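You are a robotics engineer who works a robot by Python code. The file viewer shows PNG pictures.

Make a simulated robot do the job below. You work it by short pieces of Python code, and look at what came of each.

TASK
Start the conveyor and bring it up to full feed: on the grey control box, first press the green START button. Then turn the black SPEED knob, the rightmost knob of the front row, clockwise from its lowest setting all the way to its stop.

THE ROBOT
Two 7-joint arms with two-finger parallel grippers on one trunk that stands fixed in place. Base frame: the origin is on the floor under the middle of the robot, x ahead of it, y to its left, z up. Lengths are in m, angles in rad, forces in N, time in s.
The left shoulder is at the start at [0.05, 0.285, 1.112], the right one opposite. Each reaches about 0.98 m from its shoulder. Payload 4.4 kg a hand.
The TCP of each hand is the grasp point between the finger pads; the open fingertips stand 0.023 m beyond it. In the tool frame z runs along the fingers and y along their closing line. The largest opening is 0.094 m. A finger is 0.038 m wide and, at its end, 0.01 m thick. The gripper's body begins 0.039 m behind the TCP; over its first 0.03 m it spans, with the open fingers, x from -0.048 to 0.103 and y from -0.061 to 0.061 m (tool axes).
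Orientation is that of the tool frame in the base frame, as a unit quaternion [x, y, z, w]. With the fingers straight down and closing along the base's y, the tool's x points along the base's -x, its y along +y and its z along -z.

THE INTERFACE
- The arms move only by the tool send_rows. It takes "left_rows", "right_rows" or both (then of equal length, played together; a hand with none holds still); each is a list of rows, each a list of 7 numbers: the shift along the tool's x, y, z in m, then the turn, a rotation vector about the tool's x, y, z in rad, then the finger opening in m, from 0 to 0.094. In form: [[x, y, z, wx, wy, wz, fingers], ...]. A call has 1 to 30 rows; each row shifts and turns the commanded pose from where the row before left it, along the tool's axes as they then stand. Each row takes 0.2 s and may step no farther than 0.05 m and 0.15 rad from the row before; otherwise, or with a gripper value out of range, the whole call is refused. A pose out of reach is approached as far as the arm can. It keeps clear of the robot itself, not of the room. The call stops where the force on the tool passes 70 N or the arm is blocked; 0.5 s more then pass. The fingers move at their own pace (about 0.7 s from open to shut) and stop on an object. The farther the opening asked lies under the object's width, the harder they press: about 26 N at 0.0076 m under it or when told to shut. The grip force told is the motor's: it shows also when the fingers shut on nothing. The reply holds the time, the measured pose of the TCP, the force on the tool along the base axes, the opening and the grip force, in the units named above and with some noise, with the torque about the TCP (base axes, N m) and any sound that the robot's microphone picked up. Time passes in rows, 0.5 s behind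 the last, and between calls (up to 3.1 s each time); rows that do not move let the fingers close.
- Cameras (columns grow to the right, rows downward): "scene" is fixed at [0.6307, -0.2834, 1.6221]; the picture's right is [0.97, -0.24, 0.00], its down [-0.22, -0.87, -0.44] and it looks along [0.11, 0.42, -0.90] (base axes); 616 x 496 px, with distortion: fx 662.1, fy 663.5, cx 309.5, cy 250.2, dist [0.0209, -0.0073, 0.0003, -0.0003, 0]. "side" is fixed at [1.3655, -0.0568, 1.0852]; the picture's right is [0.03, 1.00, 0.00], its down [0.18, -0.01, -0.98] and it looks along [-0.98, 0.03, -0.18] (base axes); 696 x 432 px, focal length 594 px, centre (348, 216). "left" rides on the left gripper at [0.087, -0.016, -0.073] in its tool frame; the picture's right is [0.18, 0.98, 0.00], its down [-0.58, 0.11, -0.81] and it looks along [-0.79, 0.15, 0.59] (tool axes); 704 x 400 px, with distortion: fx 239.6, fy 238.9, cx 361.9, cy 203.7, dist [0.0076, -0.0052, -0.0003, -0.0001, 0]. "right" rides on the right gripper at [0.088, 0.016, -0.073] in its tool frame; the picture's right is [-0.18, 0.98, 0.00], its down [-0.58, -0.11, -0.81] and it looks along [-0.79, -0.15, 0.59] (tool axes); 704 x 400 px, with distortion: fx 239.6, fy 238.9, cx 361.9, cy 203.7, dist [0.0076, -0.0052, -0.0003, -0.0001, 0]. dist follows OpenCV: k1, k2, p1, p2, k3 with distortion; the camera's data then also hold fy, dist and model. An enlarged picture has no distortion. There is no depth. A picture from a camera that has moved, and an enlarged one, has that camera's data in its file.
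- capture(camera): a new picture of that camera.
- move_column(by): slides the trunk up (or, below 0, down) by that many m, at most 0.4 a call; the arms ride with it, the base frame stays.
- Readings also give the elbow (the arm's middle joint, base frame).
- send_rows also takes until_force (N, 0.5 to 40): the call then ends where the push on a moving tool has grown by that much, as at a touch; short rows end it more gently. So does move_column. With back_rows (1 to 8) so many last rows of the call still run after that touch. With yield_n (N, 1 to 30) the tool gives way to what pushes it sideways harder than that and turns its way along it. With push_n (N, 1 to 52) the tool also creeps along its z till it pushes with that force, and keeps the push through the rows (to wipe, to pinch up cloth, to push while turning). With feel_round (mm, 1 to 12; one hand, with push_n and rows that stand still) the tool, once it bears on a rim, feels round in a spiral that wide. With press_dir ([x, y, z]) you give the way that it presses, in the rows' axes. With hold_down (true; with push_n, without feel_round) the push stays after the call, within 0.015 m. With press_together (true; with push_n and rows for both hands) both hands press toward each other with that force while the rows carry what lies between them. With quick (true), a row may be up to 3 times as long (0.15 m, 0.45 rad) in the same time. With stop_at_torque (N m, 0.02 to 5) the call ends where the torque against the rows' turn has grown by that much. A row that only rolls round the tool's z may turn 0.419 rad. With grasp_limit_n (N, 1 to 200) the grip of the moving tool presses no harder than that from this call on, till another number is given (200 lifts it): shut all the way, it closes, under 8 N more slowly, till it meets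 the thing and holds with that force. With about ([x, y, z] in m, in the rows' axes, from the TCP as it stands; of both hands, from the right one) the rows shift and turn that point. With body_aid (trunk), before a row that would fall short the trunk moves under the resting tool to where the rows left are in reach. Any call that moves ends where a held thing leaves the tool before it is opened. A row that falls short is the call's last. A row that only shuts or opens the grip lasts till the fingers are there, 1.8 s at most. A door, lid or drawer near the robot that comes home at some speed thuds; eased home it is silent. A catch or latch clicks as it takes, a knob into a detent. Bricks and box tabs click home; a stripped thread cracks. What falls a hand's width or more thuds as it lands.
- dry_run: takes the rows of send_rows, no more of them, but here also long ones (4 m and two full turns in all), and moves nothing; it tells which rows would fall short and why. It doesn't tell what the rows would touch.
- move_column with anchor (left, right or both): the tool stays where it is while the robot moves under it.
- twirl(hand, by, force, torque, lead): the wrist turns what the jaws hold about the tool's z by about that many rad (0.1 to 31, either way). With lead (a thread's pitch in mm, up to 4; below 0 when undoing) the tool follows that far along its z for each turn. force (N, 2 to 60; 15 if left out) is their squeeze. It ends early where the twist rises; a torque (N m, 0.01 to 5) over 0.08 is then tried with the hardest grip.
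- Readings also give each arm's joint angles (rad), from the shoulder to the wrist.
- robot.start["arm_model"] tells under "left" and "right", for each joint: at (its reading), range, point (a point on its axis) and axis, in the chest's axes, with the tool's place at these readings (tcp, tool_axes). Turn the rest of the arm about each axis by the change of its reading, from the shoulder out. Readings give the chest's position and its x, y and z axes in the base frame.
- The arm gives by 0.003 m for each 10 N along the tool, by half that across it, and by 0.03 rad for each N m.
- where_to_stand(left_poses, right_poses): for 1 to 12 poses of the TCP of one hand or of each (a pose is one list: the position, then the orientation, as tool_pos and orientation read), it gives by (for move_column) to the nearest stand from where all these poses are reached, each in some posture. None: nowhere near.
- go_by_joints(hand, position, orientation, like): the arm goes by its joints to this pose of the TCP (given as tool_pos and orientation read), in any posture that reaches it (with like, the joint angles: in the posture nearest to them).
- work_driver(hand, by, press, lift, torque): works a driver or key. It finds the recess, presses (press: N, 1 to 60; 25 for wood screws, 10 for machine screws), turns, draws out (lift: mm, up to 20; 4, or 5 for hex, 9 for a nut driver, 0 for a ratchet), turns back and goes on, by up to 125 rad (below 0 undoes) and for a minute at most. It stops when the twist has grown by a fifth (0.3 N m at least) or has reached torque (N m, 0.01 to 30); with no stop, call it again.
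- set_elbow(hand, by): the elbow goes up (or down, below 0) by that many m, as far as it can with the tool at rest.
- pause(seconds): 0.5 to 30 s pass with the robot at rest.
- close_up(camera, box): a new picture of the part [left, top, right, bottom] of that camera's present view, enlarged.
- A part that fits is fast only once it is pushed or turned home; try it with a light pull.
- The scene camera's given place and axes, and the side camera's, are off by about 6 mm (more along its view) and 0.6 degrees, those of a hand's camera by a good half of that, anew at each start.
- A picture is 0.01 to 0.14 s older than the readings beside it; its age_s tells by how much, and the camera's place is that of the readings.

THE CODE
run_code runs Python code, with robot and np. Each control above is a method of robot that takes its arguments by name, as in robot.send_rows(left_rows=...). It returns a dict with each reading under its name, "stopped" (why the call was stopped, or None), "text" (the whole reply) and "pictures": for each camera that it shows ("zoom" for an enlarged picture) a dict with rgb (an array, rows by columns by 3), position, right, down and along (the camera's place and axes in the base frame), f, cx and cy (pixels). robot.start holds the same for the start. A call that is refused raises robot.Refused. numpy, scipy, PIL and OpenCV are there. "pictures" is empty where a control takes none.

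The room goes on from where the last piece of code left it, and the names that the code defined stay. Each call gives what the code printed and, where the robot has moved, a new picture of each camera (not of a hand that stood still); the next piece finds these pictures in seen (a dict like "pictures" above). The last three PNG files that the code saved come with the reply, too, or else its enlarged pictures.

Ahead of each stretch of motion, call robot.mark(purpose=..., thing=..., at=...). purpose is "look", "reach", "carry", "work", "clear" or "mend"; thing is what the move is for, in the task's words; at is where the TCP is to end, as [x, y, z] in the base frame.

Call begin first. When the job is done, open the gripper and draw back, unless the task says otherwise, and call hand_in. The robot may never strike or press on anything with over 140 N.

Request:
begin()

```text
The code runs in /workdir/runs/start0.
t: 0.0
left_tool_pos: [0.6589, 0.1956, 1.0654]
left_orientation: [0.0, 1.0, -0.001, 0.001]
left_force: [0.3, 0.1, 0.9]
left_wrist_torque: [0.02, 0.03, -0.02]
left_width: 0.0943
left_grip_force: 0.0
left_joint angles: [1.408, 0.503, -1.037, 1.503, 1.381, -2.011, 0.92]
left_elbow: [0.4232, 0.4736, 1.0597]
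right_tool_pos: [0.6542, -0.269, 1.0241]
right_orientation: [-0.001, 1.0, 0.0, 0.0]
right_force: [-0.4, -0.4, -0.3]
right_wrist_torque: [-0.01, -0.01, -0.04]
right_width: 0.0942
right_grip_force: 0.0
right_joint angles: [1.436, 0.698, -1.194, 1.567, -1.679, 1.861, -2.307]
right_elbow: [0.3798, -0.5423, 1.0764]
trunk travel left (down, up): [-0.191, 0.372]
chest position: [0.0004, -0.0003, 1.1128]
chest axes: [[1.0, 0.0, 0.0], [0.0, 1.0, 0.0], [0.0, 0.0, 1.0]]
at 0 s; pictures: scene, right, left, side
```

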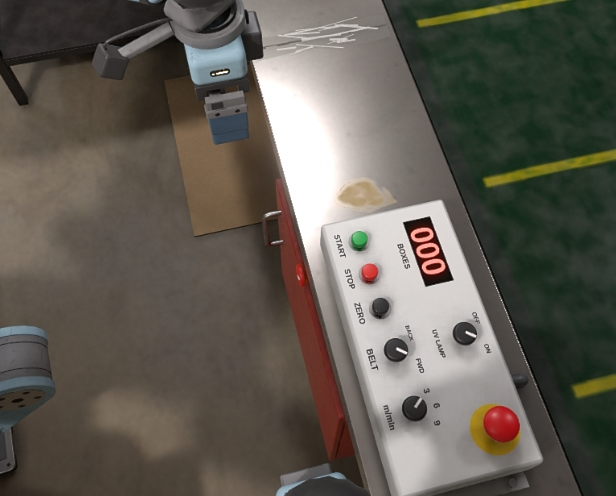

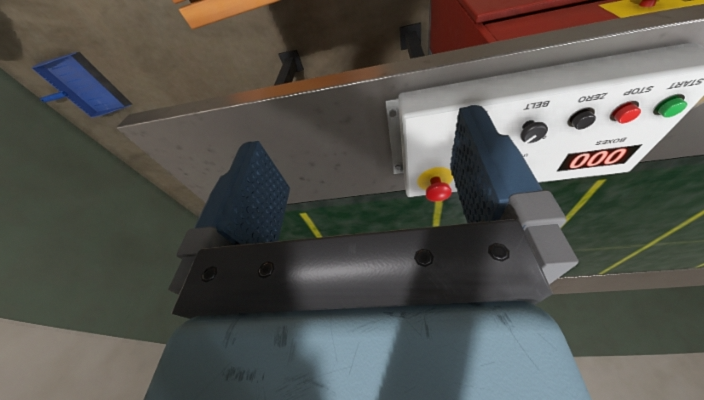

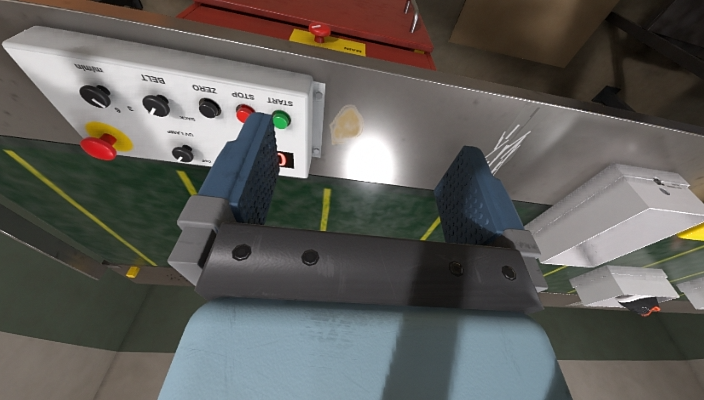

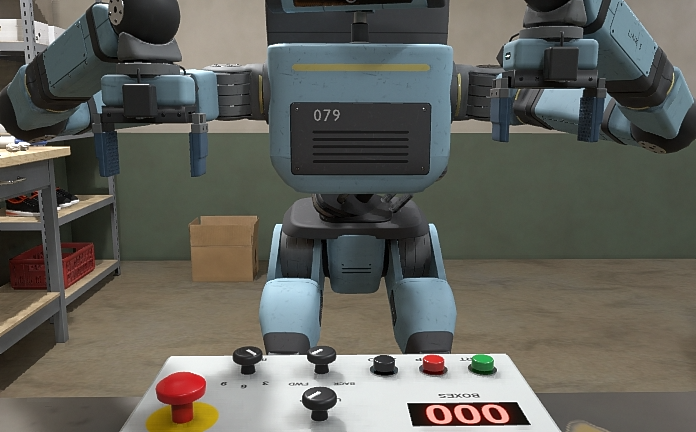

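```python
import pickle
S=robot.start
print(S.keys())
for k,v in S['pictures'].items():
    print(k,{a:b for a,b in v.items() if a!='rgb'})
print(S['arm_model'])
z1=robot.close_up(camera='scene',box=[320,200,450,330])
z2=robot.close_up(camera='scene',box=[350,320,480,450])
z3=robot.close_up(camera='side',box=[220,330,350,430])
```

```text
dict_keys(['stopped', 'text', 't', 'left_tool_pos', 'left_orientation', 'left_force', 'left_wrist_torque', 'left_width', 'left_grip_force', 'left_joint angles', 'left_elbow', 'right_tool_pos', 'right_orientation', 'right_force', 'right_wrist_torque', 'right_width', 'right_grip_force', 'right_joint angles', 'right_elbow', 'trunk travel left (down, up)', 'chest position', 'chest axes', 'pictures', 'arm_model'])
scene {'position': array([ 0.6307, -0.2834,  1.6221]), 'right': array([ 0.9707, -0.2402,  0.    ]), 'down': array([-0.216 , -0.8728, -0.4376]), 'along': array([ 0.1051,  0.4248, -0.8992]), 'f': 662.1, 'cx': 309.5, 'cy': 250.2, 'fy': 663.5, 'dist': array([ 0.0209, -0.0073,  0.0003, -0.0003,  0.    ]), 'model': 'radial', 'age_s': 0.064}
right {'position': array([ 0.5653, -0.2527,  1.0969]), 'right': array([1.841e-01, 9.829e-01, 4.000e-04]), 'down': array([ 0.5822, -0.1094,  0.8057]), 'along': array([ 0.7919, -0.148 , -0.5923]), 'f': 239.6, 'cx': 361.9, 'cy': 203.7, 'fy': 238.9, 'dist': array([ 0.0076, -0.0052, -0.0003, -0.0001,  0.    ]), 'model': 'radial', 'age_s': 0.028}
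left {'position': array([0.5708, 0.1788, 1.1381]), 'right': array([-1.842e-01,  9.829e-01,  6.000e-04]), 'down': array([0.5822, 0.1087, 0.8057]), 'along': array([ 0.7919,  0.1489, -0.5923]), 'f': 239.6, 'cx': 361.9, 'cy': 203.7, 'fy': 238.9, 'dist': array([ 0.0076, -0.0052, -0.0003, -0.0001,  0.    ]), 'model': 'radial', 'age_s': 0.036}
side {'position': array([ 1.3655, -0.0568,  1.0852]), 'right': array([0.0275, 0.9996, 0.    ]), 'down': array([ 0.1811, -0.005 , -0.9834]), 'along': array([-0.9831,  0.027 , -0.1812]), 'f': 593.5, 'cx': 348.0, 'cy': 216.0, 'age_s': 0.109}
{'left': {'at': [1.40778, 0.503, -1.03603, 1.50325, 1.38073, -2.0101, 0.91979], 'range': [[-1.15192, 2.96706], [-0.40143, 2.56563], [-2.56563, 2.56563], [0.03491, 2.51327], [-2.86234, 2.86234], [-2.00713, 2.00713], [-3.00197, 3.00197]], 'point': [[0.05, 0.2094, 0.0], [0.05, 0.285, 0.0], [0.1589, 0.3457, -0.0179], [0.423, 0.4724, -0.051], [0.5098, 0.3909, 0.0], [0.6592, 0.1952, 0.1156], [0.6592, 0.1952, 0.0606]], 'axis': [[0.0, -1.0, 0.0], [0.1623, 0.0, 0.9867], [-0.8646, -0.482, 0.1422], [0.1028, -0.4466, -0.8888], [-0.5492, 0.7196, -0.425], [-0.795, -0.6066, 0.0003], [0.0004, -0.0001, 1.0]], 'slides': [False, False, False, False, False, False, False], 'tcp': [0.6591, 0.1952, -0.0464], 'tool_axes': [[-1.0, -0.0008, 0.0004], [-0.0008, 1.0, 0.0001], [-0.0004, 0.0001, -1.0]]}, 'right': {'at': [1.43658, 0.69796, -1.19311, 1.56748, -1.67883, 1.86017, -2.30715], 'range': [[-1.15192, 2.96706], [-0.40143, 2.56563], [-2.56563, 2.56563], [0.03491, 2.51327], [-2.86234, 2.86234], [-2.00713, 2.00713], [-3.00197, 3.00197]], 'point': [[0.05, -0.2094, 0.0], [0.05, -0.285, 0.0], [0.1457, -0.366, -0.0129], [0.3817, -0.5407, -0.0374], [0.4793, -0.4627, -0.0029], [0.6544, -0.2696, 0.0747], [0.6544, -0.2696, 0.0197]], 'axis':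 [[0.0, -1.0, 0.0], [-0.1339, 0.0, -0.991], [0.7593, -0.6427, -0.1026], [-0.1105, -0.2826, 0.9529], [0.6439, 0.71, 0.2852], [-0.7408, 0.6717, 0.0002], [-0.0003, 0.0, -1.0]], 'slides': [False, False, False, False, False, False, False], 'tcp': [0.6544, -0.2696, -0.0873], 'tool_axes': [[-1.0, 0.0002, 0.0003], [0.0002, 1.0, 0.0], [-0.0003, 0.0, -1.0]]}}
at 0 s; pictures: 002_zoom.png, 003_zoom.png, 004_zoom.png
```

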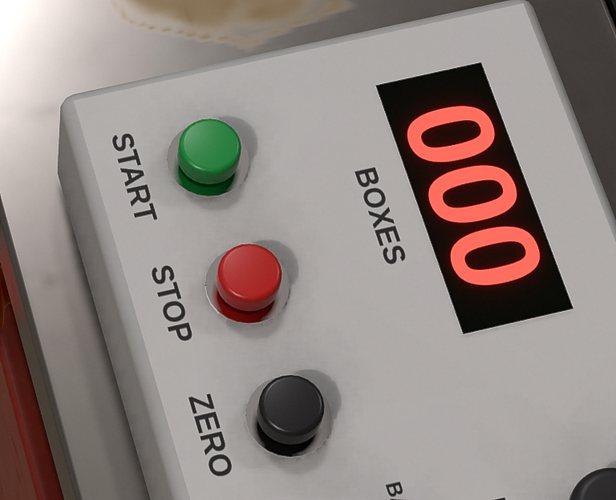

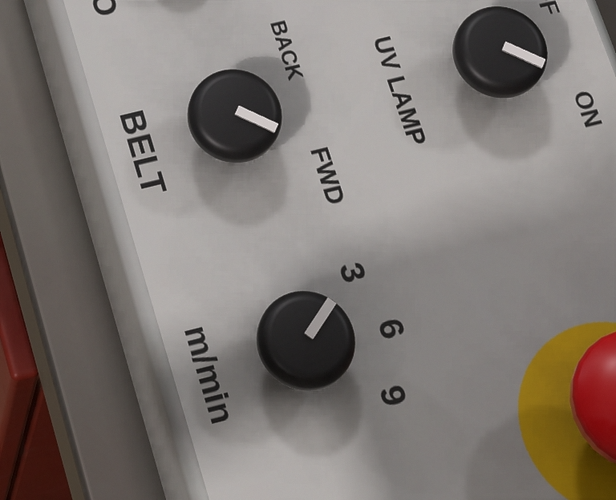

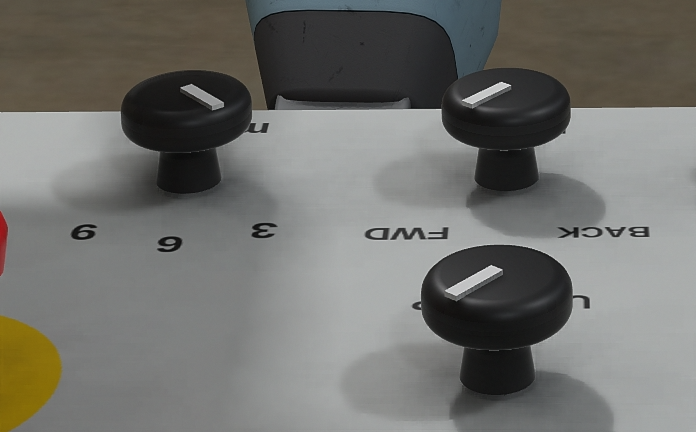

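```python
z4=robot.close_up(camera='side',box=[400,330,530,411])
z5=robot.close_up(camera='left',box=[170,70,330,161])
z6=robot.close_up(camera='left',box=[50,60,210,151])
for z in (z1,z2,z3,z4,z5,z6):
    print({a:(b if a!='rgb' else b.shape) for a,b in z['pictures']['zoom'].items()})
```

```text
{'position': array([ 0.6307, -0.2834,  1.6221]), 'right': array([ 0.9707, -0.2402,  0.    ]), 'down': array([-0.216 , -0.8728, -0.4376]), 'along': array([ 0.1051,  0.4248, -0.8992]), 'f': 2554.4, 'cx': 16.7, 'cy': 193.3, 'age_s': 0.064, 'rgb': (500, 616, 3)}
{'position': array([ 0.6307, -0.2834,  1.6221]), 'right': array([ 0.9707, -0.2402,  0.    ]), 'down': array([-0.216 , -0.8728, -0.4376]), 'along': array([ 0.1051,  0.4248, -0.8992]), 'f': 2560.7, 'cx': -99.4, 'cy': -269.1, 'age_s': 0.064, 'rgb': (500, 616, 3)}
{'position': array([ 1.3655, -0.0568,  1.0852]), 'right': array([0.0275, 0.9996, 0.    ]), 'down': array([ 0.1811, -0.005 , -0.9834]), 'along': array([-0.9831,  0.027 , -0.1812]), 'f': 2563.7, 'cx': 620.2, 'cy': -492.5, 'age_s': 0.109, 'rgb': (432, 696, 3)}
{'position': array([ 1.3655, -0.0568,  1.0852]), 'right': array([0.0275, 0.9996, 0.    ]), 'down': array([ 0.1811, -0.005 , -0.9834]), 'along': array([-0.9831,  0.027 , -0.1812]), 'f': 3165.1, 'cx': -276.0, 'cy': -608.0, 'age_s': 0.109, 'rgb': (432, 696, 3)}
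{'position': array([0.5708, 0.1788, 1.1381]), 'right': array([-1.842e-01,  9.829e-01,  6.000e-04]), 'down': array([0.5822, 0.1087, 0.8057]), 'along': array([ 0.7919,  0.1489, -0.5923]), 'f': 1042.6, 'cx': 837.3, 'cy': 582.1, 'age_s': 0.036, 'rgb': (397, 704, 3)}
{'position': array([0.5708, 0.1788, 1.1381]), 'right': array([-1.842e-01,  9.829e-01,  6.000e-04]), 'down': array([0.5822, 0.1087, 0.8057]), 'along': array([ 0.7919,  0.1489, -0.5923]), 'f': 1031.0, 'cx': 1352.9, 'cy': 623.3, 'age_s': 0.036, 'rgb': (397, 704, 3)}
at 0 s; pictures: 005_zoom.png, 006_zoom.png, 007_zoom.png
```

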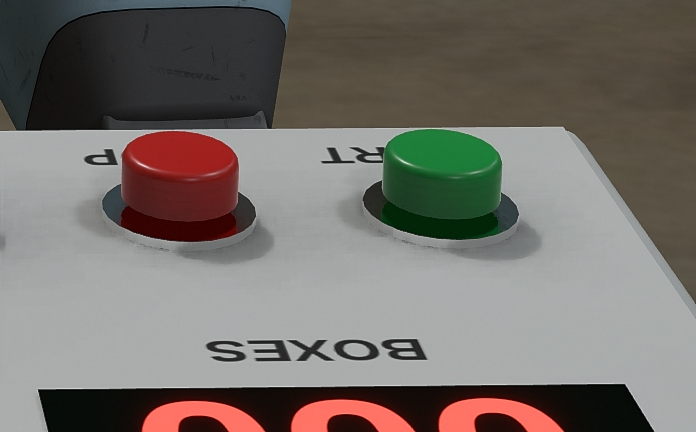

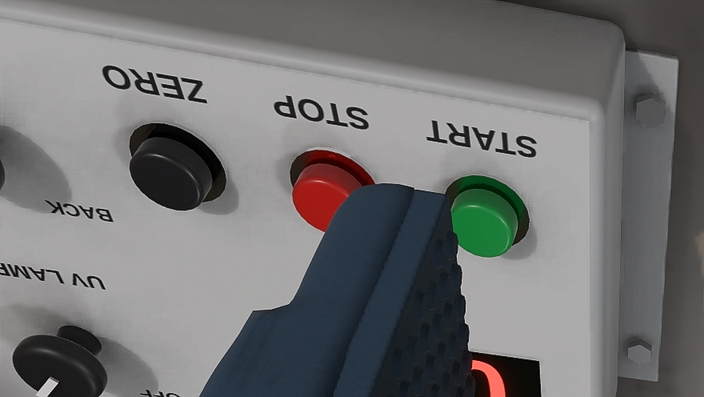

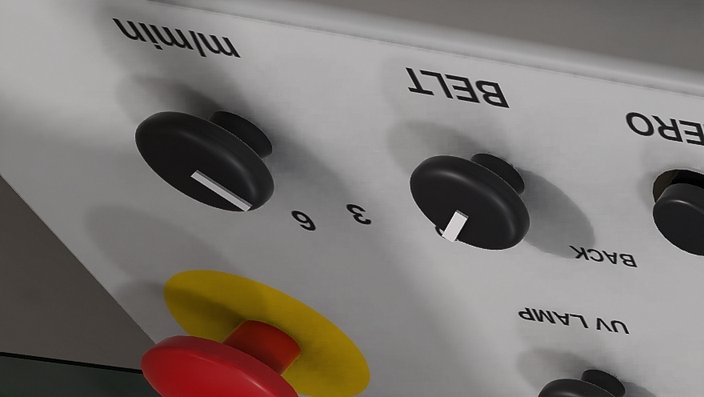

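```python
z7=robot.close_up(camera='right',box=[504,70,704,184])
z8=robot.close_up(camera='right',box=[380,110,540,210])
```

```text
at 0 s; pictures: 008_zoom.png, 009_zoom.png
```

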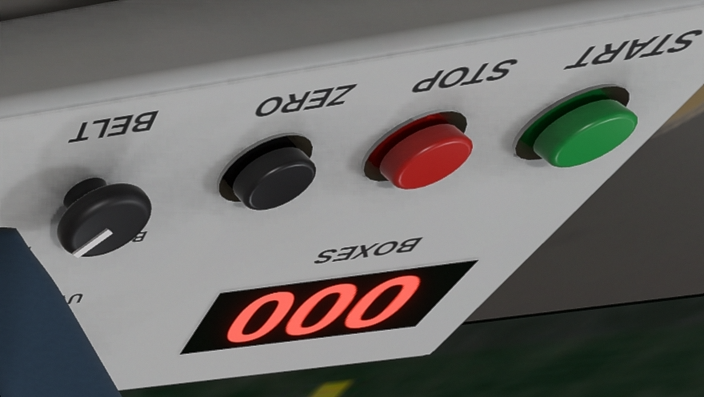

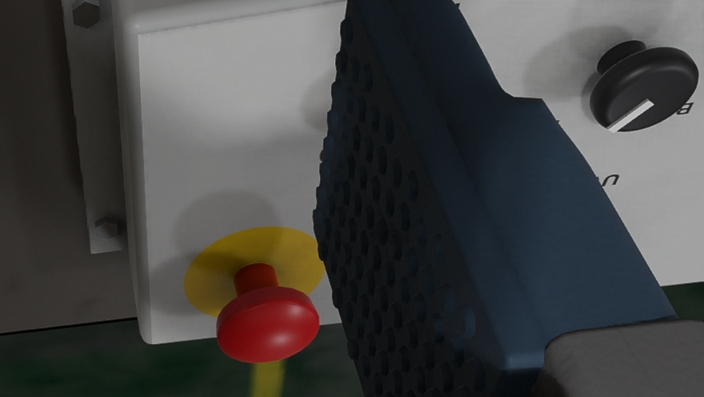

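```python
def ray(z,u,v):
    p=z['pictures']['zoom'] if 'pictures' in z else z
    d=p['along']+p['right']*(u-p['cx'])/p['f']+p['down']*(v-p['cy'])/p.get('fy',p['f'])
    return np.array(p['position']),d/np.linalg.norm(d)
def tri(obs):
    A=np.zeros((3,3));b=np.zeros(3);rs=[ray(*o) for o in obs]
    for o,d in rs:
        M=np.eye(3)-np.outer(d,d);A+=M;b+=M@o
    x=np.linalg.solve(A,b)
    return x,[np.round(((o-x)-d*((o-x)@d))*1000,1) for o,d in rs]
def onz(z,u,v,h):
    o,d=ray(z,u,v);return o+d*(h-o[2])/d[2]
np.set_printoptions(precision=4,suppress=True)
O={'green':[(z1,210,147),(z4,442,153),(z5,484,229),(z7,597,140)],
'red':[(z1,249,274),(z4,180,155),(z7,438,161)],
'black':[(z1,291,406),(z5,166,181),(z7,281,184)],
'speed_in':[(z2,309,336),(z3,187,87),(z6,194,175)],
'speed_out':[(z2,332,300),(z3,218,106),(z6,249,207)],
'belt_in':[(z2,237,110),(z3,506,85),(z6,461,213),(z7,110,232)],
'belt_out':[(z2,276,128),(z3,469,103),(z6,448,239),(z7,76,254)],
'uv_in':[(z2,504,46),(z3,497,268)],
'six':[(z2,392,328),(z3,170,243),(z6,303,220)],
'three':[(z2,353,272),(z3,263,230),(z6,358,213)],
'nine':[(z2,393,396),(z3,84,232)],
'disp1':[(z1,377,86),(z4,625,384),(z7,477,261)],
'disp2':[(z1,464,333),(z4,39,390),(z7,220,294)],
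}
P={}
for k,o in O.items():
    P[k],r=tri(o);print(k,P[k],r)
```

```text
green [0.7988 0.0964 0.8307] [array([-5.5, -3.4, -2.7]), array([-0.3,  0.2,  0.8]), array([4. , 4.4, 1.9]), array([ 1.8, -1.2,  0.1])]
red [0.7957 0.0442 0.8309] [array([-3.1, -1.7, -1.3]), array([ 0.5,  2.4, -0.2]), array([ 2.6, -0.6,  1.6])]
black [ 0.7996 -0.0036  0.8292] [array([-6.3, -2.5, -2.2]), array([4.8, 3.4, 1.7]), array([ 1.5, -0.9,  0.5])]
speed_in [ 0.799  -0.1405  0.842 ] [array([-5.5, -2.4, -1.6]), array([-0.4, -2. ,  1.6]), array([ 5.9,  4.4, -0. ])]
speed_out [ 0.809  -0.1318  0.8415] [array([-5.1, -2.2, -1.5]), array([-0.4, -2.2,  1.6]), array([ 5.5,  4.5, -0.1])]
belt_in [ 0.7993 -0.0671  0.8421] [array([-5.9, -2.2, -1.8]), array([-0.5, -0.9,  1.2]), array([ 4.7,  4.5, -0. ]), array([ 1.8, -1.4,  0.6])]
belt_out [ 0.8095 -0.0755  0.842 ] [array([-5.8, -2.3, -1.9]), array([-0.6, -0.8,  1.4]), array([5.2, 4.6, 0.4]), array([ 1.2, -1.4,  0.1])]
uv_in [ 0.8829 -0.0689  0.8398] [array([ 0.1, -0.4, -0.1]), array([-0.1,  0.4,  0.1])]
six [ 0.8298 -0.1404  0.8184] [array([-5.2, -2.1, -1.6]), array([-0.3, -2.3,  1.4]), array([5.5, 4.4, 0.2])]
three [ 0.8234 -0.1204  0.8183] [array([-5.1, -2.2, -1.6]), array([-0.4, -2.3,  1.3]), array([5.5, 4.4, 0.3])]
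nine [ 0.8181 -0.1633  0.8173] [array([-0.1,  0.6,  0.1]), array([ 0.1, -0.6, -0.1])]
disp1 [0.8643 0.1092 0.8184] [array([-4. , -1.5, -1.9]), array([0.8, 2.9, 0.2]), array([ 3.2, -1.4,  1.6])]
disp2 [0.8636 0.0091 0.8192] [array([-3.5, -0.7, -1.3]), array([ 0.7,  1.9, -0.8]), array([ 2.9, -1.2,  2. ])]
at 0 s; pictures: none, as the robot has not moved
```

```python
z9=robot.close_up(camera='side',box=[80,105,220,192])
z10=robot.close_up(camera='side',box=[480,70,620,157])
z11=robot.close_up(camera='scene',box=[175,70,285,158])
for z in (z9,z10,z11):
    print({a:(b if a!='rgb' else b.shape) for a,b in z['pictures']['zoom'].items()})
def proj(z,X):
    p=z['pictures']['zoom'] if 'pictures' in z else z
    d=np.array(X)-p['position'];w=d@p['along']
    return np.array([p['cx']+p['f']*(d@p['right'])/w,p['cy']+p.get('fy',p['f'])*(d@p['down'])/w])
L=np.array(S['left_tool_pos']);Rr=np.array(S['right_tool_pos'])
for s in (-1,1):
    for dx in (-0.019,0,0.019):
        print(s,dx,proj(z9,Rr+[dx,s*0.047,-0.023]),proj(z10,L+[dx,s*0.047,-0.023]),proj(z11,L+[dx,s*0.047,-0.023]))
```

```text
{'position': array([ 1.3655, -0.0568,  1.0852]), 'right': array([0.0275, 0.9996, 0.    ]), 'down': array([ 0.1811, -0.005 , -0.9834]), 'along': array([-0.9831,  0.027 , -0.1812]), 'f': 2946.8, 'cx': 1331.2, 'cy': 551.2, 'age_s': 0.109, 'rgb': (432, 696, 3)}
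{'position': array([ 1.3655, -0.0568,  1.0852]), 'right': array([0.0275, 0.9996, 0.    ]), 'down': array([ 0.1811, -0.005 , -0.9834]), 'along': array([-0.9831,  0.027 , -0.1812]), 'f': 2946.8, 'cx': -655.0, 'cy': 725.0, 'age_s': 0.109, 'rgb': (432, 696, 3)}
{'position': array([ 0.6307, -0.2834,  1.6221]), 'right': array([ 0.9707, -0.2402,  0.    ]), 'down': array([-0.216 , -0.8728, -0.4376]), 'along': array([ 0.1051,  0.4248, -0.8992]), 'f': 3711.5, 'cx': 752.8, 'cy': 1011.2, 'age_s': 0.064, 'rgb': (500, 616, 3)}
-1 -0.019 [198.3329 355.379 ] [ 96.722  358.6216] [254.0607 351.9353]
-1 0 [170.6008 364.5405] [118.7304 363.2774] [352.1869 332.2735]
-1 0.019 [141.3647 374.1988] [141.9316 368.1855] [449.761  312.7223]
1 -0.019 [582.2352 354.1605] [473.8331 357.9975] [168.3857 -21.1187]
1 0 [564.7012 363.2572] [505.677  362.6202] [261.5001 -38.734 ]
1 0.019 [546.2198 372.8454] [539.2406 367.4926] [354.1185 -56.2555]
at 0 s; pictures: 010_zoom.png, 011_zoom.png, 012_zoom.png
```

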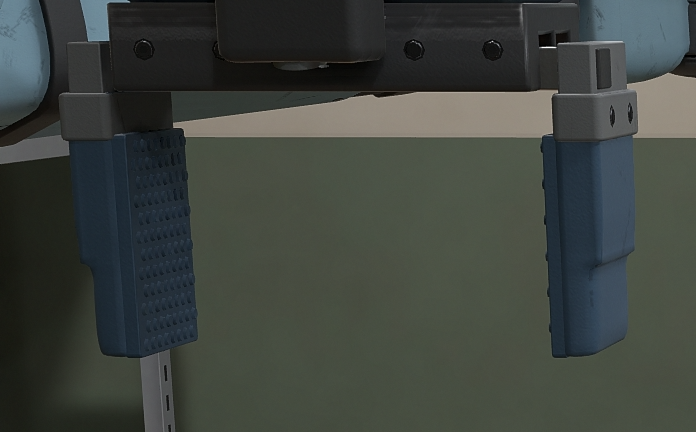

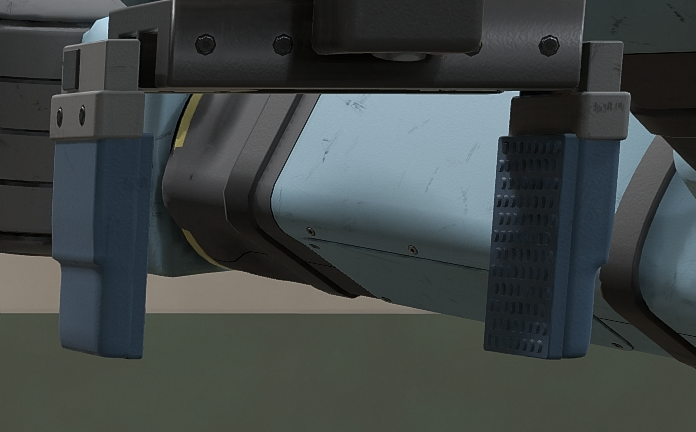

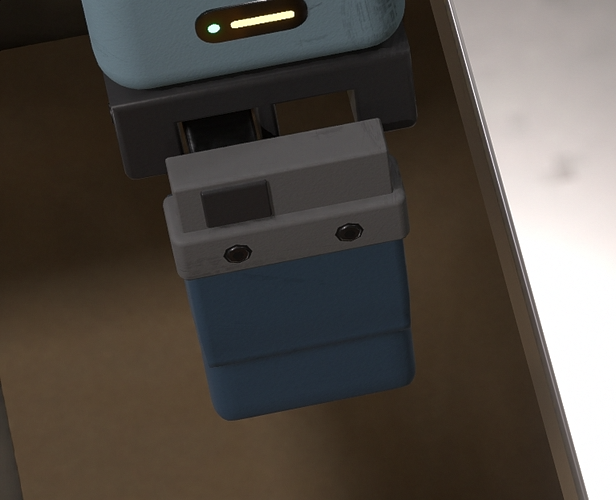

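```python
from scipy.optimize import least_squares
from scipy.spatial.transform import Rotation as Rot
camof={id(z1):'scene',id(z2):'scene',id(z11):'scene',id(z3):'side',id(z4):'side',id(z9):'side',id(z10):'side',id(z5):'left',id(z6):'left',id(z7):'right',id(z8):'right'}
K=[(z9,Rr+[.019,-.0475,-.023],141,357),(z9,Rr+[-.019,-.0475,-.023],198,341),(z9,Rr+[.019,.0475,-.023],552,357),
(z10,L+[.019,-.0475,-.023],143,358),(z10,L+[.019,.0475,-.023],546,358),(z10,L+[-.019,.0475,-.023],484,349),
(z11,L+[-.019,-.057,-.022],217,422),(z11,L+[.019,-.057,-.022],416,383)]
cams=['scene','side','left','right']
def projc(z,X,c):
    p=z['pictures']['zoom'];B=np.array([p['right'],p['down'],p['along']])
    d=Rot.from_rotvec(c[3:]).apply(B@(X-p['position'])-c[:3])
    return np.array([p['cx']+p['f']*d[0]/d[2],p['cy']+p['f']*d[1]/d[2]]),d[2]/p['f']
def BA():
    names=list(O)
    def res(x):
        C={c:x[6*i:6*i+6] for i,c in enumerate(cams)};X=x[24:].reshape(-1,3);r=[]
        for c in cams:
            s=1 if c in('scene','side') else .55
            r+=list(C[c]/(s*np.array([.004,.004,.007,.007,.007,.007])))
        for n,Xi in zip(names,X):
            for z,u,v in O[n]:
                q,sc=projc(z,Xi,C[camof[id(z)]]);r+=list((q-[u,v])*sc/.0005)
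        for z,Xi,u,v in K:
            q,sc=projc(z,Xi,C[camof[id(z)]]);r+=list((q-[u,v])*sc/.001)
        return np.array(r)
    x0=np.r_[np.zeros(24),np.concatenate([tri(O[n])[0] for n in names])]
    s=least_squares(res,x0,x_scale=.001)
    cov=np.linalg.inv(s.jac.T@s.jac);sd=np.sqrt(np.diag(cov))
    print('cost',s.cost)
    C={c:s.x[6*i:6*i+6] for i,c in enumerate(cams)}
    for c in cams:print(c,C[c])
    Q={}
    for i,n in enumerate(names):
        Q[n]=s.x[24+3*i:27+3*i];print(n,Q[n],sd[24+3*i:27+3*i])
    return C,Q
C,Q=BA()
sc=S['pictures']['scene'];sd_=S['pictures']['side']
print('estop',tri([(sc,502,423),(sd_,181,381),(z8,268,330)]))
def pose(r,h): return np.array(r[h+'_tool_pos']),Rot.from_quat(r[h+'_orientation'])
R0=Rot.from_quat([0,1,0,0])
def yaw(a): return Rot.from_euler('z',a,degrees=True)*R0
def rows_from(p,R,way):
    out=[]
    for q,Rq,w in way:
        out.append([*map(float,R.inv().apply(np.array(q)-p)),*map(float,(R.inv()*Rq).as_rotvec()),float(w)]);p,R=np.array(q),Rq
    return out
p,R=pose(S,'left')
print(robot.dry_run(left_rows=rows_from(p,R,[(Q['green']+[0,0,.06],R0,0),(Q['green']+[0,0,.015],R0,0)]))['text'])
p,R=pose(S,'right')
k=Q['speed_in']
for a in (40,20):
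  print(robot.dry_run(right_rows=rows_from(p,R,[(k+[0,0,.06],yaw(a),.05),(k+[0,0,.007],yaw(a),.05),(k+[0,0,.007],yaw(a-60),.05),(k+[0,0,.007],yaw(a-120),.05)]))['text'])
```

```text
cost 10.31490516631309
scene [ 0.0047 -0.0025 -0.0053 -0.0034 -0.0055 -0.0018]
side [-0.0003  0.0021  0.0007  0.0012  0.0005  0.0028]
left [-0.0029 -0.0001 -0.002  -0.0001  0.0036  0.0005]
right [ 0.001   0.0008  0.0035  0.0017 -0.0015 -0.0018]
green [0.8039 0.0952 0.8313] [0.001  0.0008 0.0008]
red [0.8032 0.0452 0.8313] [0.001  0.0008 0.0008]
black [ 0.8035 -0.0052  0.8314] [0.001  0.0008 0.0009]
speed_in [ 0.8038 -0.1419  0.8426] [0.0012 0.0009 0.0008]
speed_out [ 0.8138 -0.1333  0.8422] [0.0012 0.0009 0.0008]
belt_in [ 0.8038 -0.0682  0.8427] [0.0011 0.0008 0.0008]
belt_out [ 0.814  -0.0766  0.8426] [0.0011 0.0008 0.0008]
uv_in [ 0.8937 -0.0684  0.8426] [0.0011 0.001  0.001 ]
six [ 0.8347 -0.1419  0.8193] [0.0012 0.0009 0.0009]
three [ 0.8284 -0.122   0.8191] [0.0012 0.0009 0.0009]
nine [ 0.8282 -0.162   0.8189] [0.0013 0.001  0.001 ]
disp1 [0.8719 0.1095 0.8196] [0.001  0.0009 0.0009]
disp2 [0.8715 0.0101 0.8198] [0.0011 0.0009 0.0009]
estop (array([ 0.8835, -0.1869,  0.8533]), [array([-1.4,  0.4, -0.4]), array([ 0.6, -0.8, -0.8]), array([0.8, 0.4, 1.2])])
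every row is in reach
right hand would fall short: row 1, 2, 3 (row 1: joint 7 at its end (1 is at the shoulder); short by 0.048 m and 0.14 rad; another posture of the arm reaches the last pose; with body_aid the robot looks for a place from which the rows are in reach)
every row is in reach
at 0 s; pictures: scene, side
```

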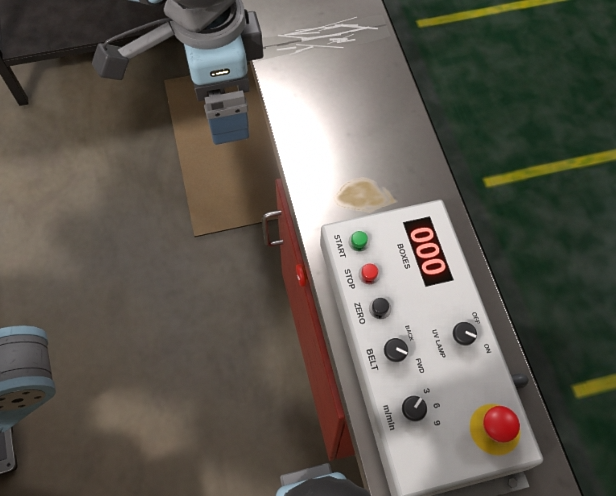

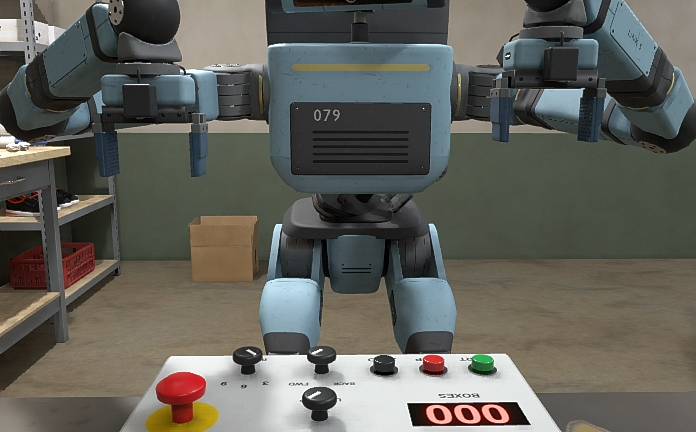

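```python
from scipy.spatial.transform import Slerp
def curve(p,R,w0,q,Rq,w1,ctrl,n):
    sl=Slerp([0,1],Rot.concatenate([R,Rq]));way=[]
    p,q,ctrl=map(np.array,(p,q,ctrl))
    for i in range(1,n+1):
        t=i/n;s=t*t*(3-2*t)
        way.append(((1-s)**2*p+2*s*(1-s)*ctrl+s*s*q,sl(s),w0+(w1-w0)*min(1,t*1.6)))
    return way
g=Q['green'];p,R=pose(S,'left')
tgt=g+[0,0,.023+.012]
rows=rows_from(p,R,curve(p,R,.094,tgt,R0,0,[g[0]-.01,g[1]+.007,1.0],11))
print(max(np.linalg.norm(r[:3]) for r in rows))
robot.mark(purpose='reach',thing='green START button',at=list(map(float,tgt)))
r=robot.send_rows(left_rows=rows);print(r['text'])
za=robot.close_up(camera='side',box=[400,300,560,400])
print(projc(za,g,C['side']),projc(za,np.array(r['left_tool_pos'])+[0,0,-.023],C['side']))
zb=robot.close_up(camera='left',box=[260,60,460,174])
```

```text
0.03713733575608446
t: 2.6
left_tool_pos: [0.8032, 0.096, 0.8652]
left_orientation: [0.0, 1.0, -0.001, 0.001]
left_force: [0.8, -0.4, 0.1]
left_wrist_torque: [-0.02, 0.04, 0.02]
left_width: 0.0
left_grip_force: 20.6
left_joint angles: [1.388, 0.099, -1.367, 0.719, 1.312, -1.555, 0.604]
left_elbow: [0.4649, 0.306, 1.0424]
right_tool_pos: [0.6542, -0.269, 1.0241]
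right_orientation: [-0.001, 1.0, 0.0, 0.0]
right_force: [0.3, 0.2, 0.3]
right_wrist_torque: [0.0, -0.01, -0.02]
right_width: 0.0942
right_grip_force: 0.0
right_joint angles: [1.436, 0.698, -1.194, 1.567, -1.679, 1.861, -2.307]
right_elbow: [0.3798, -0.5423, 1.0764]
left joints allow a turn about the tool's z of: [3.491, -2.443]
trunk travel left (down, up): [-0.191, 0.372]
chest position: [0.0004, -0.0004, 1.1129]
chest axes: [[1.0, 0.0, 0.0], [0.0, 1.0, 0.0001], [0.0, -0.0001, 1.0]]
(array([360.1649, 254.0521]), np.float64(0.0002346781701666251)) (array([364.8951, 208.9917]), np.float64(0.00023416087289971951))
at 3 s; pictures: scene, left, side, 018_zoom.png, 019_zoom.png
```

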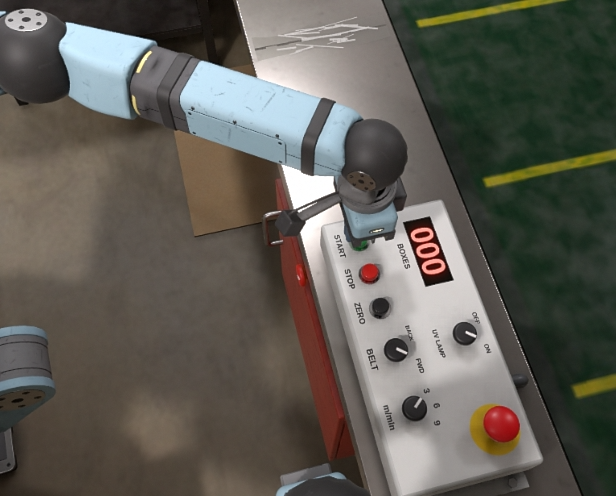

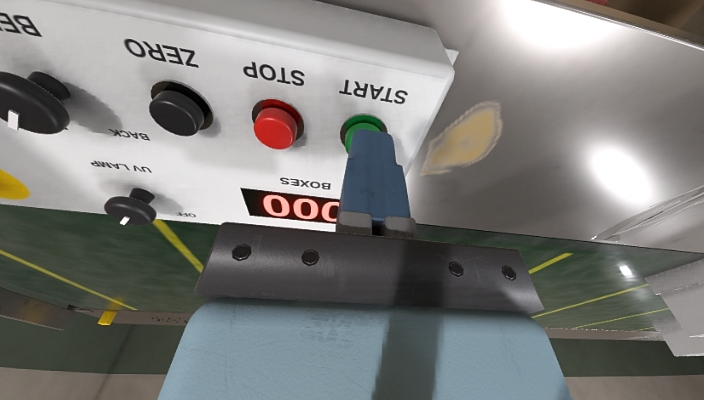

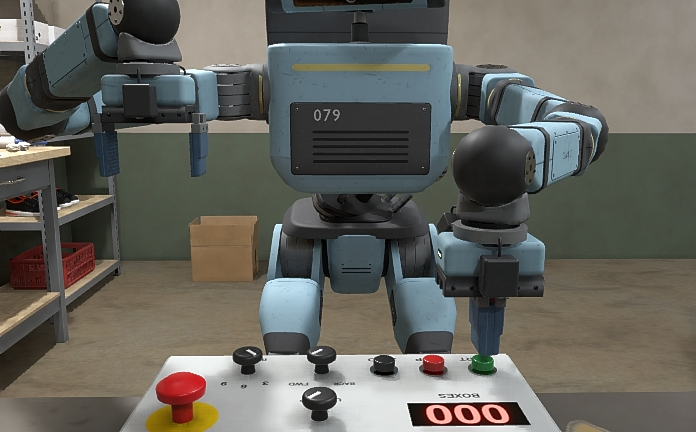

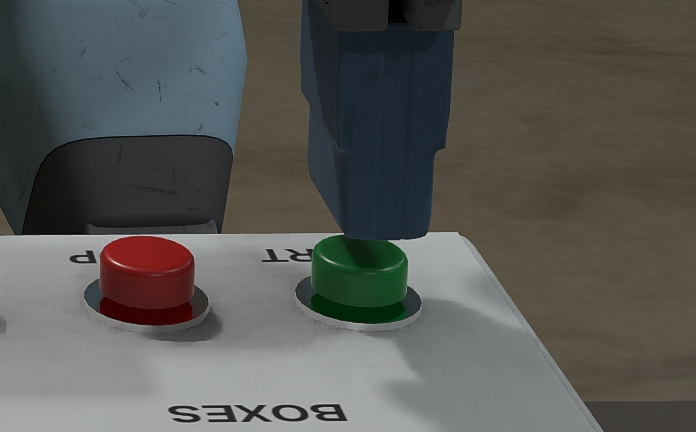

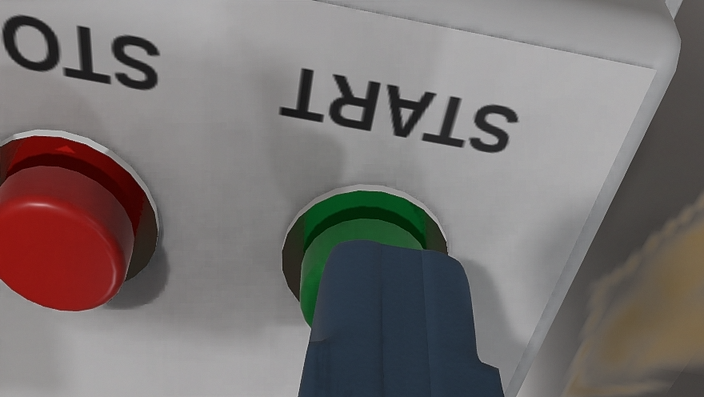

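```python
before=seen
robot.mark(purpose='work',thing='green START button',at=[float(g[0]),float(g[1]),float(g[2]+.023-.005)])
rows=[[0,0,.004,0,0,0,0]]*2+[[0,0,.002,0,0,0,0]]*2+[[0,0,.0015,0,0,0,0]]*9
r=robot.send_rows(left_rows=rows,until_force=14);print(r['text'])
za=robot.close_up(camera='side',box=[400,300,560,400])
```

```text
t: 5.5
left_tool_pos: [0.8035, 0.0964, 0.8537]
left_orientation: [0.0, 1.0, -0.001, 0.001]
left_force: [1.6, -0.2, 3.6]
left_wrist_torque: [0.01, -0.05, 0.0]
left_width: 0.0
left_grip_force: 20.3
left_joint angles: [1.37, 0.093, -1.361, 0.705, 1.297, -1.539, 0.597]
left_elbow: [0.4615, 0.3045, 1.0336]
right_tool_pos: [0.6538, -0.2691, 1.0245]
right_orientation: [-0.001, 1.0, 0.0, 0.0]
right_force: [-0.2, 0.2, -0.2]
right_wrist_torque: [0.01, 0.01, 0.0]
right_width: 0.0942
right_grip_force: 0.0
right_joint angles: [1.436, 0.698, -1.194, 1.567, -1.679, 1.861, -2.307]
right_elbow: [0.3798, -0.5423, 1.0764]
left joints allow a turn about the tool's z of: [3.491, -2.443]
trunk travel left (down, up): [-0.192, 0.372]
chest position: [-0.0, -0.0003, 1.1128]
chest axes: [[1.0, 0.0, 0.0005], [0.0, 1.0, 0.0], [-0.0005, 0.0, 1.0]]
heard: click
stopped in row 12 (left hand): the force on the tool changed by as much as was asked; the commanded pose now lies on the row's line, as far along as the tool got
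at 6 s; pictures: scene, left, side, 022_zoom.png
```

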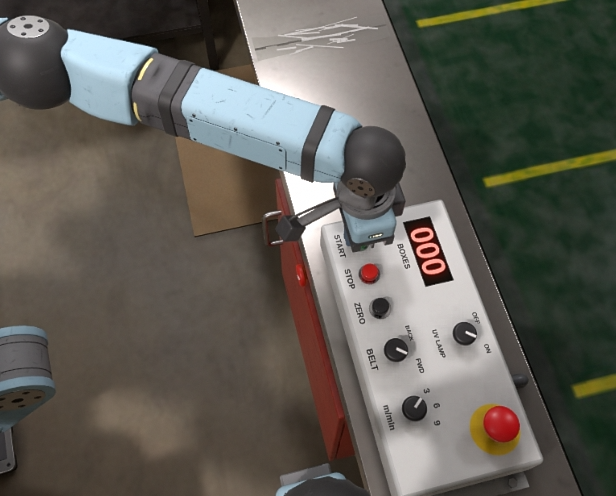

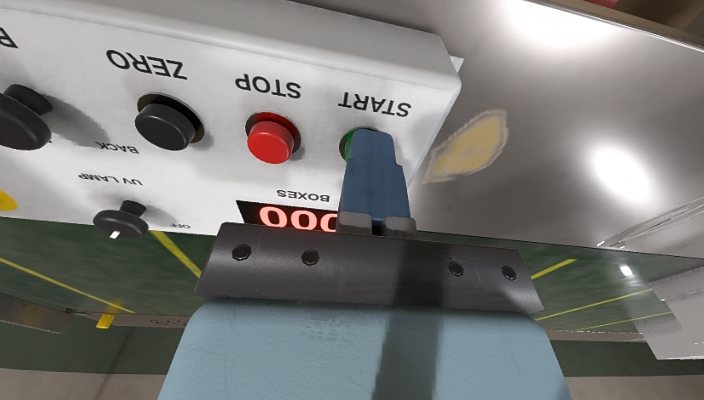

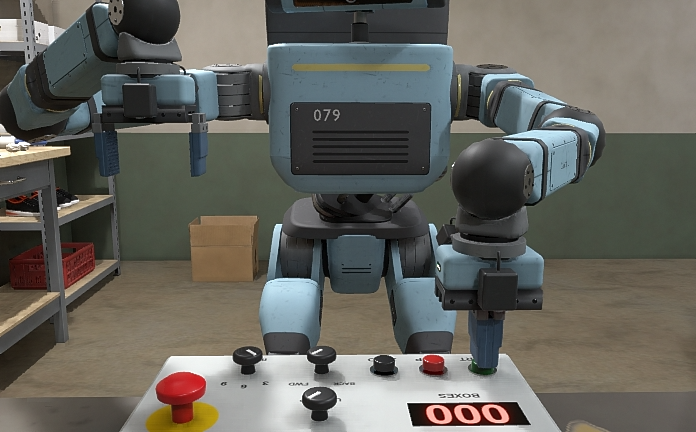

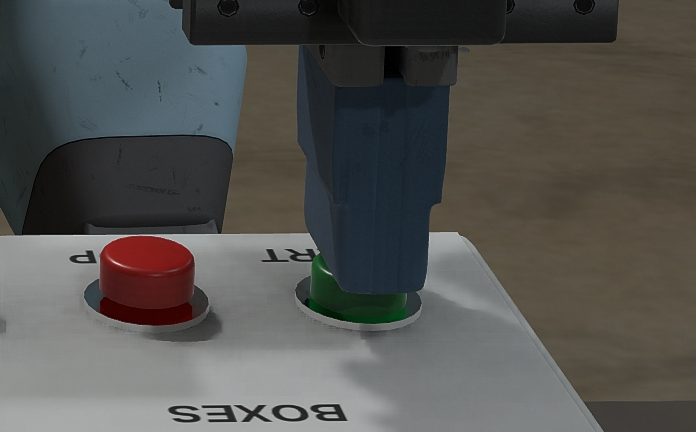

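```python
p,R=pose(r,'left')
tl=np.array([.72,.19,1.0])
way=curve(p,R,0,tl,R0,0,[p[0],p[1],.97],8)
ws=[0,0,.02,.045,.07,.094,.094,.094]
way=[(a,b,w) for (a,b,_),w in zip(way,ws)]
robot.mark(purpose='clear',thing='green START button',at=list(map(float,tl)))
r=robot.send_rows(left_rows=rows_from(p,R,way));print(r['text'])
p,R=pose(r,'right')
k=Q['speed_in'].copy()
tr=k+[0,0,.023+.018]
rows=rows_from(p,R,curve(p,R,.094,tr,yaw(20),.05,[k[0]-.01,k[1]-.008,.99],10))
d=robot.dry_run(right_rows=rows);print(d['text'])
if 'every row' in d['text']:
    robot.mark(purpose='reach',thing='black SPEED knob',at=list(map(float,tr)))
    r=robot.send_rows(right_rows=rows);print(r['text'])
    zc=robot.close_up(camera='side',box=[170,285,330,385])
    zd=robot.close_up(camera='right',box=[250,50,470,175])
```

```text
t: 7.9
left_tool_pos: [0.7188, 0.1882, 0.9984]
left_orientation: [0.0, 1.0, 0.001, -0.001]
left_force: [-0.1, -0.5, -0.1]
left_wrist_torque: [-0.01, 0.01, 0.0]
left_width: 0.094
left_grip_force: 0.1
left_joint angles: [1.459, 0.457, -1.262, 1.29, 1.398, -1.796, 0.798]
left_elbow: [0.4329, 0.4541, 1.076]
right_tool_pos: [0.6542, -0.2688, 1.0242]
right_orientation: [-0.001, 1.0, 0.0, 0.0]
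right_force: [0.0, 0.8, -0.1]
right_wrist_torque: [0.03, 0.0, 0.02]
right_width: 0.0942
right_grip_force: 0.0
right_joint angles: [1.436, 0.698, -1.194, 1.567, -1.679, 1.861, -2.307]
right_elbow: [0.3798, -0.5423, 1.0764]
left joints allow a turn about the tool's z of: [3.665, -2.269]
trunk travel left (down, up): [-0.192, 0.372]
chest position: [0.0004, -0.0002, 1.1129]
chest axes: [[1.0, 0.0, 0.0], [0.0, 1.0, -0.0001], [0.0, 0.0001, 1.0]]
every row is in reach
t: 10.3
left_tool_pos: [0.7192, 0.1879, 0.9981]
left_orientation: [0.0, 1.0, 0.002, -0.001]
left_force: [-1.7, -0.8, 0.2]
left_wrist_torque: [-0.01, 0.01, 0.0]
left_width: 0.094
left_grip_force: 0.0
left_joint angles: [1.463, 0.456, -1.262, 1.286, 1.4, -1.799, 0.796]
left_elbow: [0.4338, 0.4539, 1.0765]
right_tool_pos: [0.8057, -0.143, 0.8841]
right_orientation: [-0.171, 0.985, 0.001, -0.002]
right_force: [-0.2, -0.8, -0.2]
right_wrist_torque: [0.0, 0.01, -0.02]
right_width: 0.049
right_grip_force: 0.0
right_joint angles: [1.429, 0.201, -1.426, 0.798, -1.751, 1.56, -2.897]
right_elbow: [0.4624, -0.3485, 1.0561]
right joints allow a turn about the tool's z of: [5.934, 0.0]
trunk travel left (down, up): [-0.192, 0.372]
chest position: [-0.0003, 0.0008, 1.1108]
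chest axes: [[1.0, 0.0, 0.0], [0.0, 1.0, 0.0], [0.0, 0.0, 1.0]]
at 11 s; pictures: scene, right, left, side, 027_zoom.png, 028_zoom.png
```

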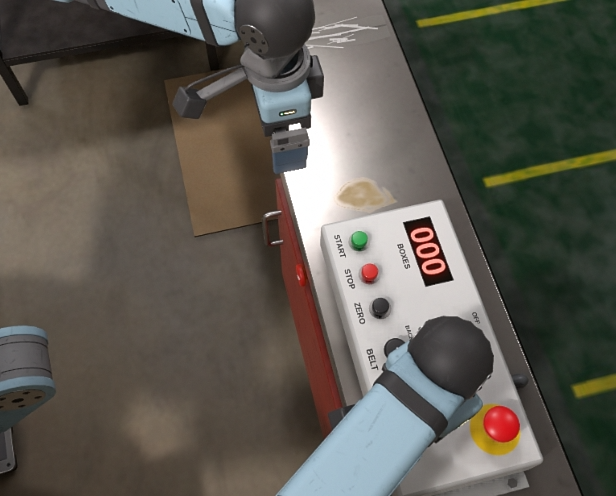

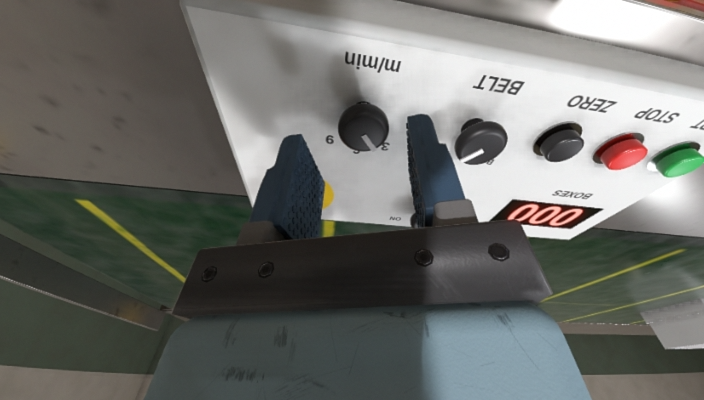

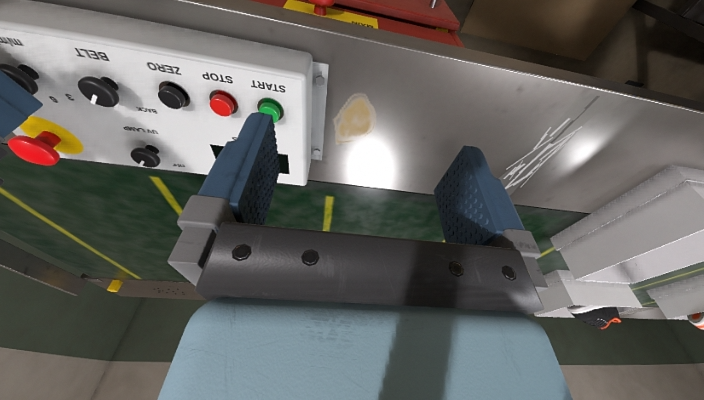

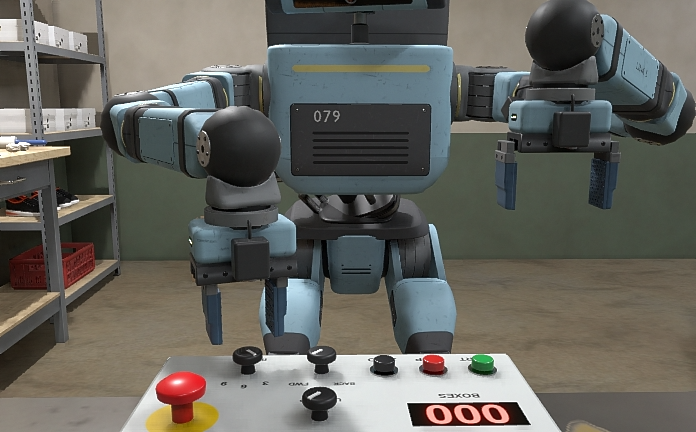

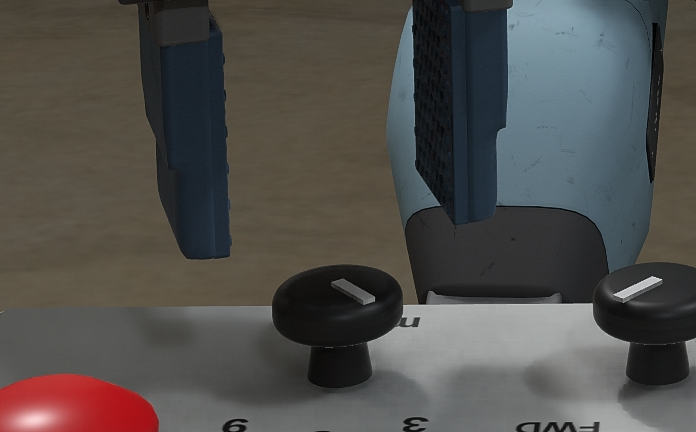

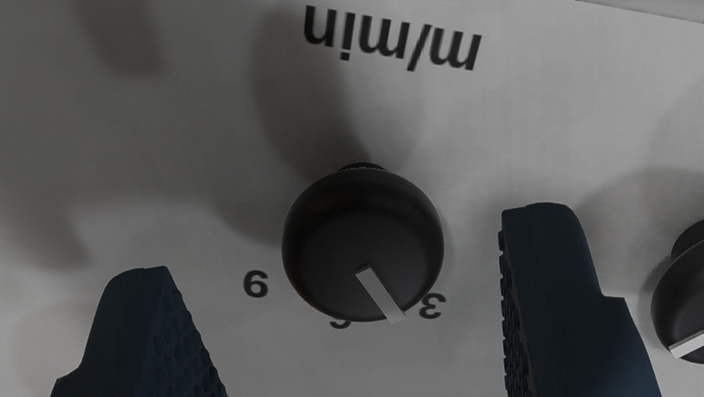

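```python
camof[id(zc)]='side';camof[id(zd)]='right'
O['speed_in'].append((zd,363,270));O['speed_out'].append((zd,397,320));O['nine'].append((zd,256,284));O['three'].append((zd,433,306))
p,R=pose(r,'right')
K+= [(zc,p+R.apply([-.019,-.025,.023]),230,257),(zc,p+R.apply([-.019,.025,.023]),455,223),
     (zd,p+R.apply([.019,-.025,.023]),167,266),(zd,p+R.apply([.019,.025,.023]),502,210)]
C,Q=BA()
for z,X,u,v in K[-4:]: print(projc(z,X,C[camof[id(z)]])[0],u,v)
print(R.inv().apply(Q['speed_in']-p))
```

```text
cost 13.421965831978332
scene [ 0.0038 -0.0026 -0.0045 -0.004  -0.0076  0.0022]
side [0.0013 0.001  0.0006 0.0027 0.0023 0.0034]
left [-0.0031  0.0004 -0.001   0.0009  0.0028  0.0021]
right [ 0.0012  0.0019  0.0031  0.0028 -0.0014 -0.002 ]
green [0.8049 0.0956 0.8322] [0.0007 0.0006 0.0006]
red [0.8043 0.0457 0.8321] [0.0007 0.0006 0.0006]
black [ 0.8048 -0.0047  0.8321] [0.0007 0.0005 0.0007]
speed_in [ 0.8054 -0.1412  0.8433] [0.0007 0.0005 0.0006]
speed_out [ 0.8155 -0.1327  0.843 ] [0.0007 0.0005 0.0006]
belt_in [ 0.8052 -0.0676  0.8434] [0.0007 0.0005 0.0006]
belt_out [ 0.8154 -0.076   0.8433] [0.0007 0.0005 0.0006]
uv_in [ 0.8951 -0.0676  0.8436] [0.0008 0.0006 0.0008]
six [ 0.8363 -0.1412  0.8201] [0.0007 0.0006 0.0006]
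three [ 0.83   -0.1212  0.82  ] [0.0007 0.0005 0.0006]
nine [ 0.8301 -0.1611  0.8199] [0.0007 0.0005 0.0006]
disp1 [0.873  0.1099 0.8207] [0.0008 0.0007 0.0007]
disp2 [0.8728 0.0106 0.8207] [0.0008 0.0006 0.0007]
[231.9544 255.715 ] 230 257
[454.5485 224.2096] 455 223
[165.2523 269.2908] 167 266
[503.0137 214.9408] 502 210
[-0.0004  0.0017  0.0408]
at 11 s; pictures: none, as the robot has not moved
```

```python
k=np.array([.8052,-.1413,.849])
robot.mark(purpose='reach',thing='black SPEED knob',at=list(map(float,k)))
Rg=yaw(19.5)
way=curve(p,R,.05,k,Rg,.05,[k[0],k[1],.87],5)
rows=rows_from(p,R,way)+[[0,0,0,0,0,0,.02]]
r=robot.send_rows(right_rows=rows,grasp_limit_n=22);print(r['text'])
zc2=robot.close_up(camera='side',box=[170,300,330,400])
zd2=robot.close_up(camera='right',box=[250,90,470,215])
```

```text
t: 13.2
left_tool_pos: [0.719, 0.1877, 0.9982]
left_orientation: [0.0, 1.0, 0.002, -0.001]
left_force: [0.5, 0.0, -0.4]
left_wrist_torque: [0.04, 0.0, 0.03]
left_width: 0.094
left_grip_force: 0.1
left_joint angles: [1.463, 0.456, -1.262, 1.286, 1.4, -1.799, 0.796]
left_elbow: [0.4338, 0.4539, 1.0765]
right_tool_pos: [0.8044, -0.1425, 0.849]
right_orientation: [-0.169, 0.986, -0.003, 0.002]
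right_force: [-1.3, -3.0, 0.6]
right_wrist_torque: [-0.01, 0.08, 0.03]
right_width: 0.0297
right_grip_force: 21.6
right_joint angles: [1.391, 0.192, -1.442, 0.785, -1.768, 1.51, -2.896]
right_elbow: [0.4541, -0.3463, 1.0417]
right joints allow a turn about the tool's z of: [5.934, 0.0]
trunk travel left (down, up): [-0.192, 0.372]
chest position: [-0.0004, 0.0006, 1.1108]
chest axes: [[1.0, 0.0, 0.0002], [0.0, 1.0, 0.0002], [-0.0002, -0.0002, 1.0]]
at 14 s; pictures: scene, right, side, 031_zoom.png, 032_zoom.png
```

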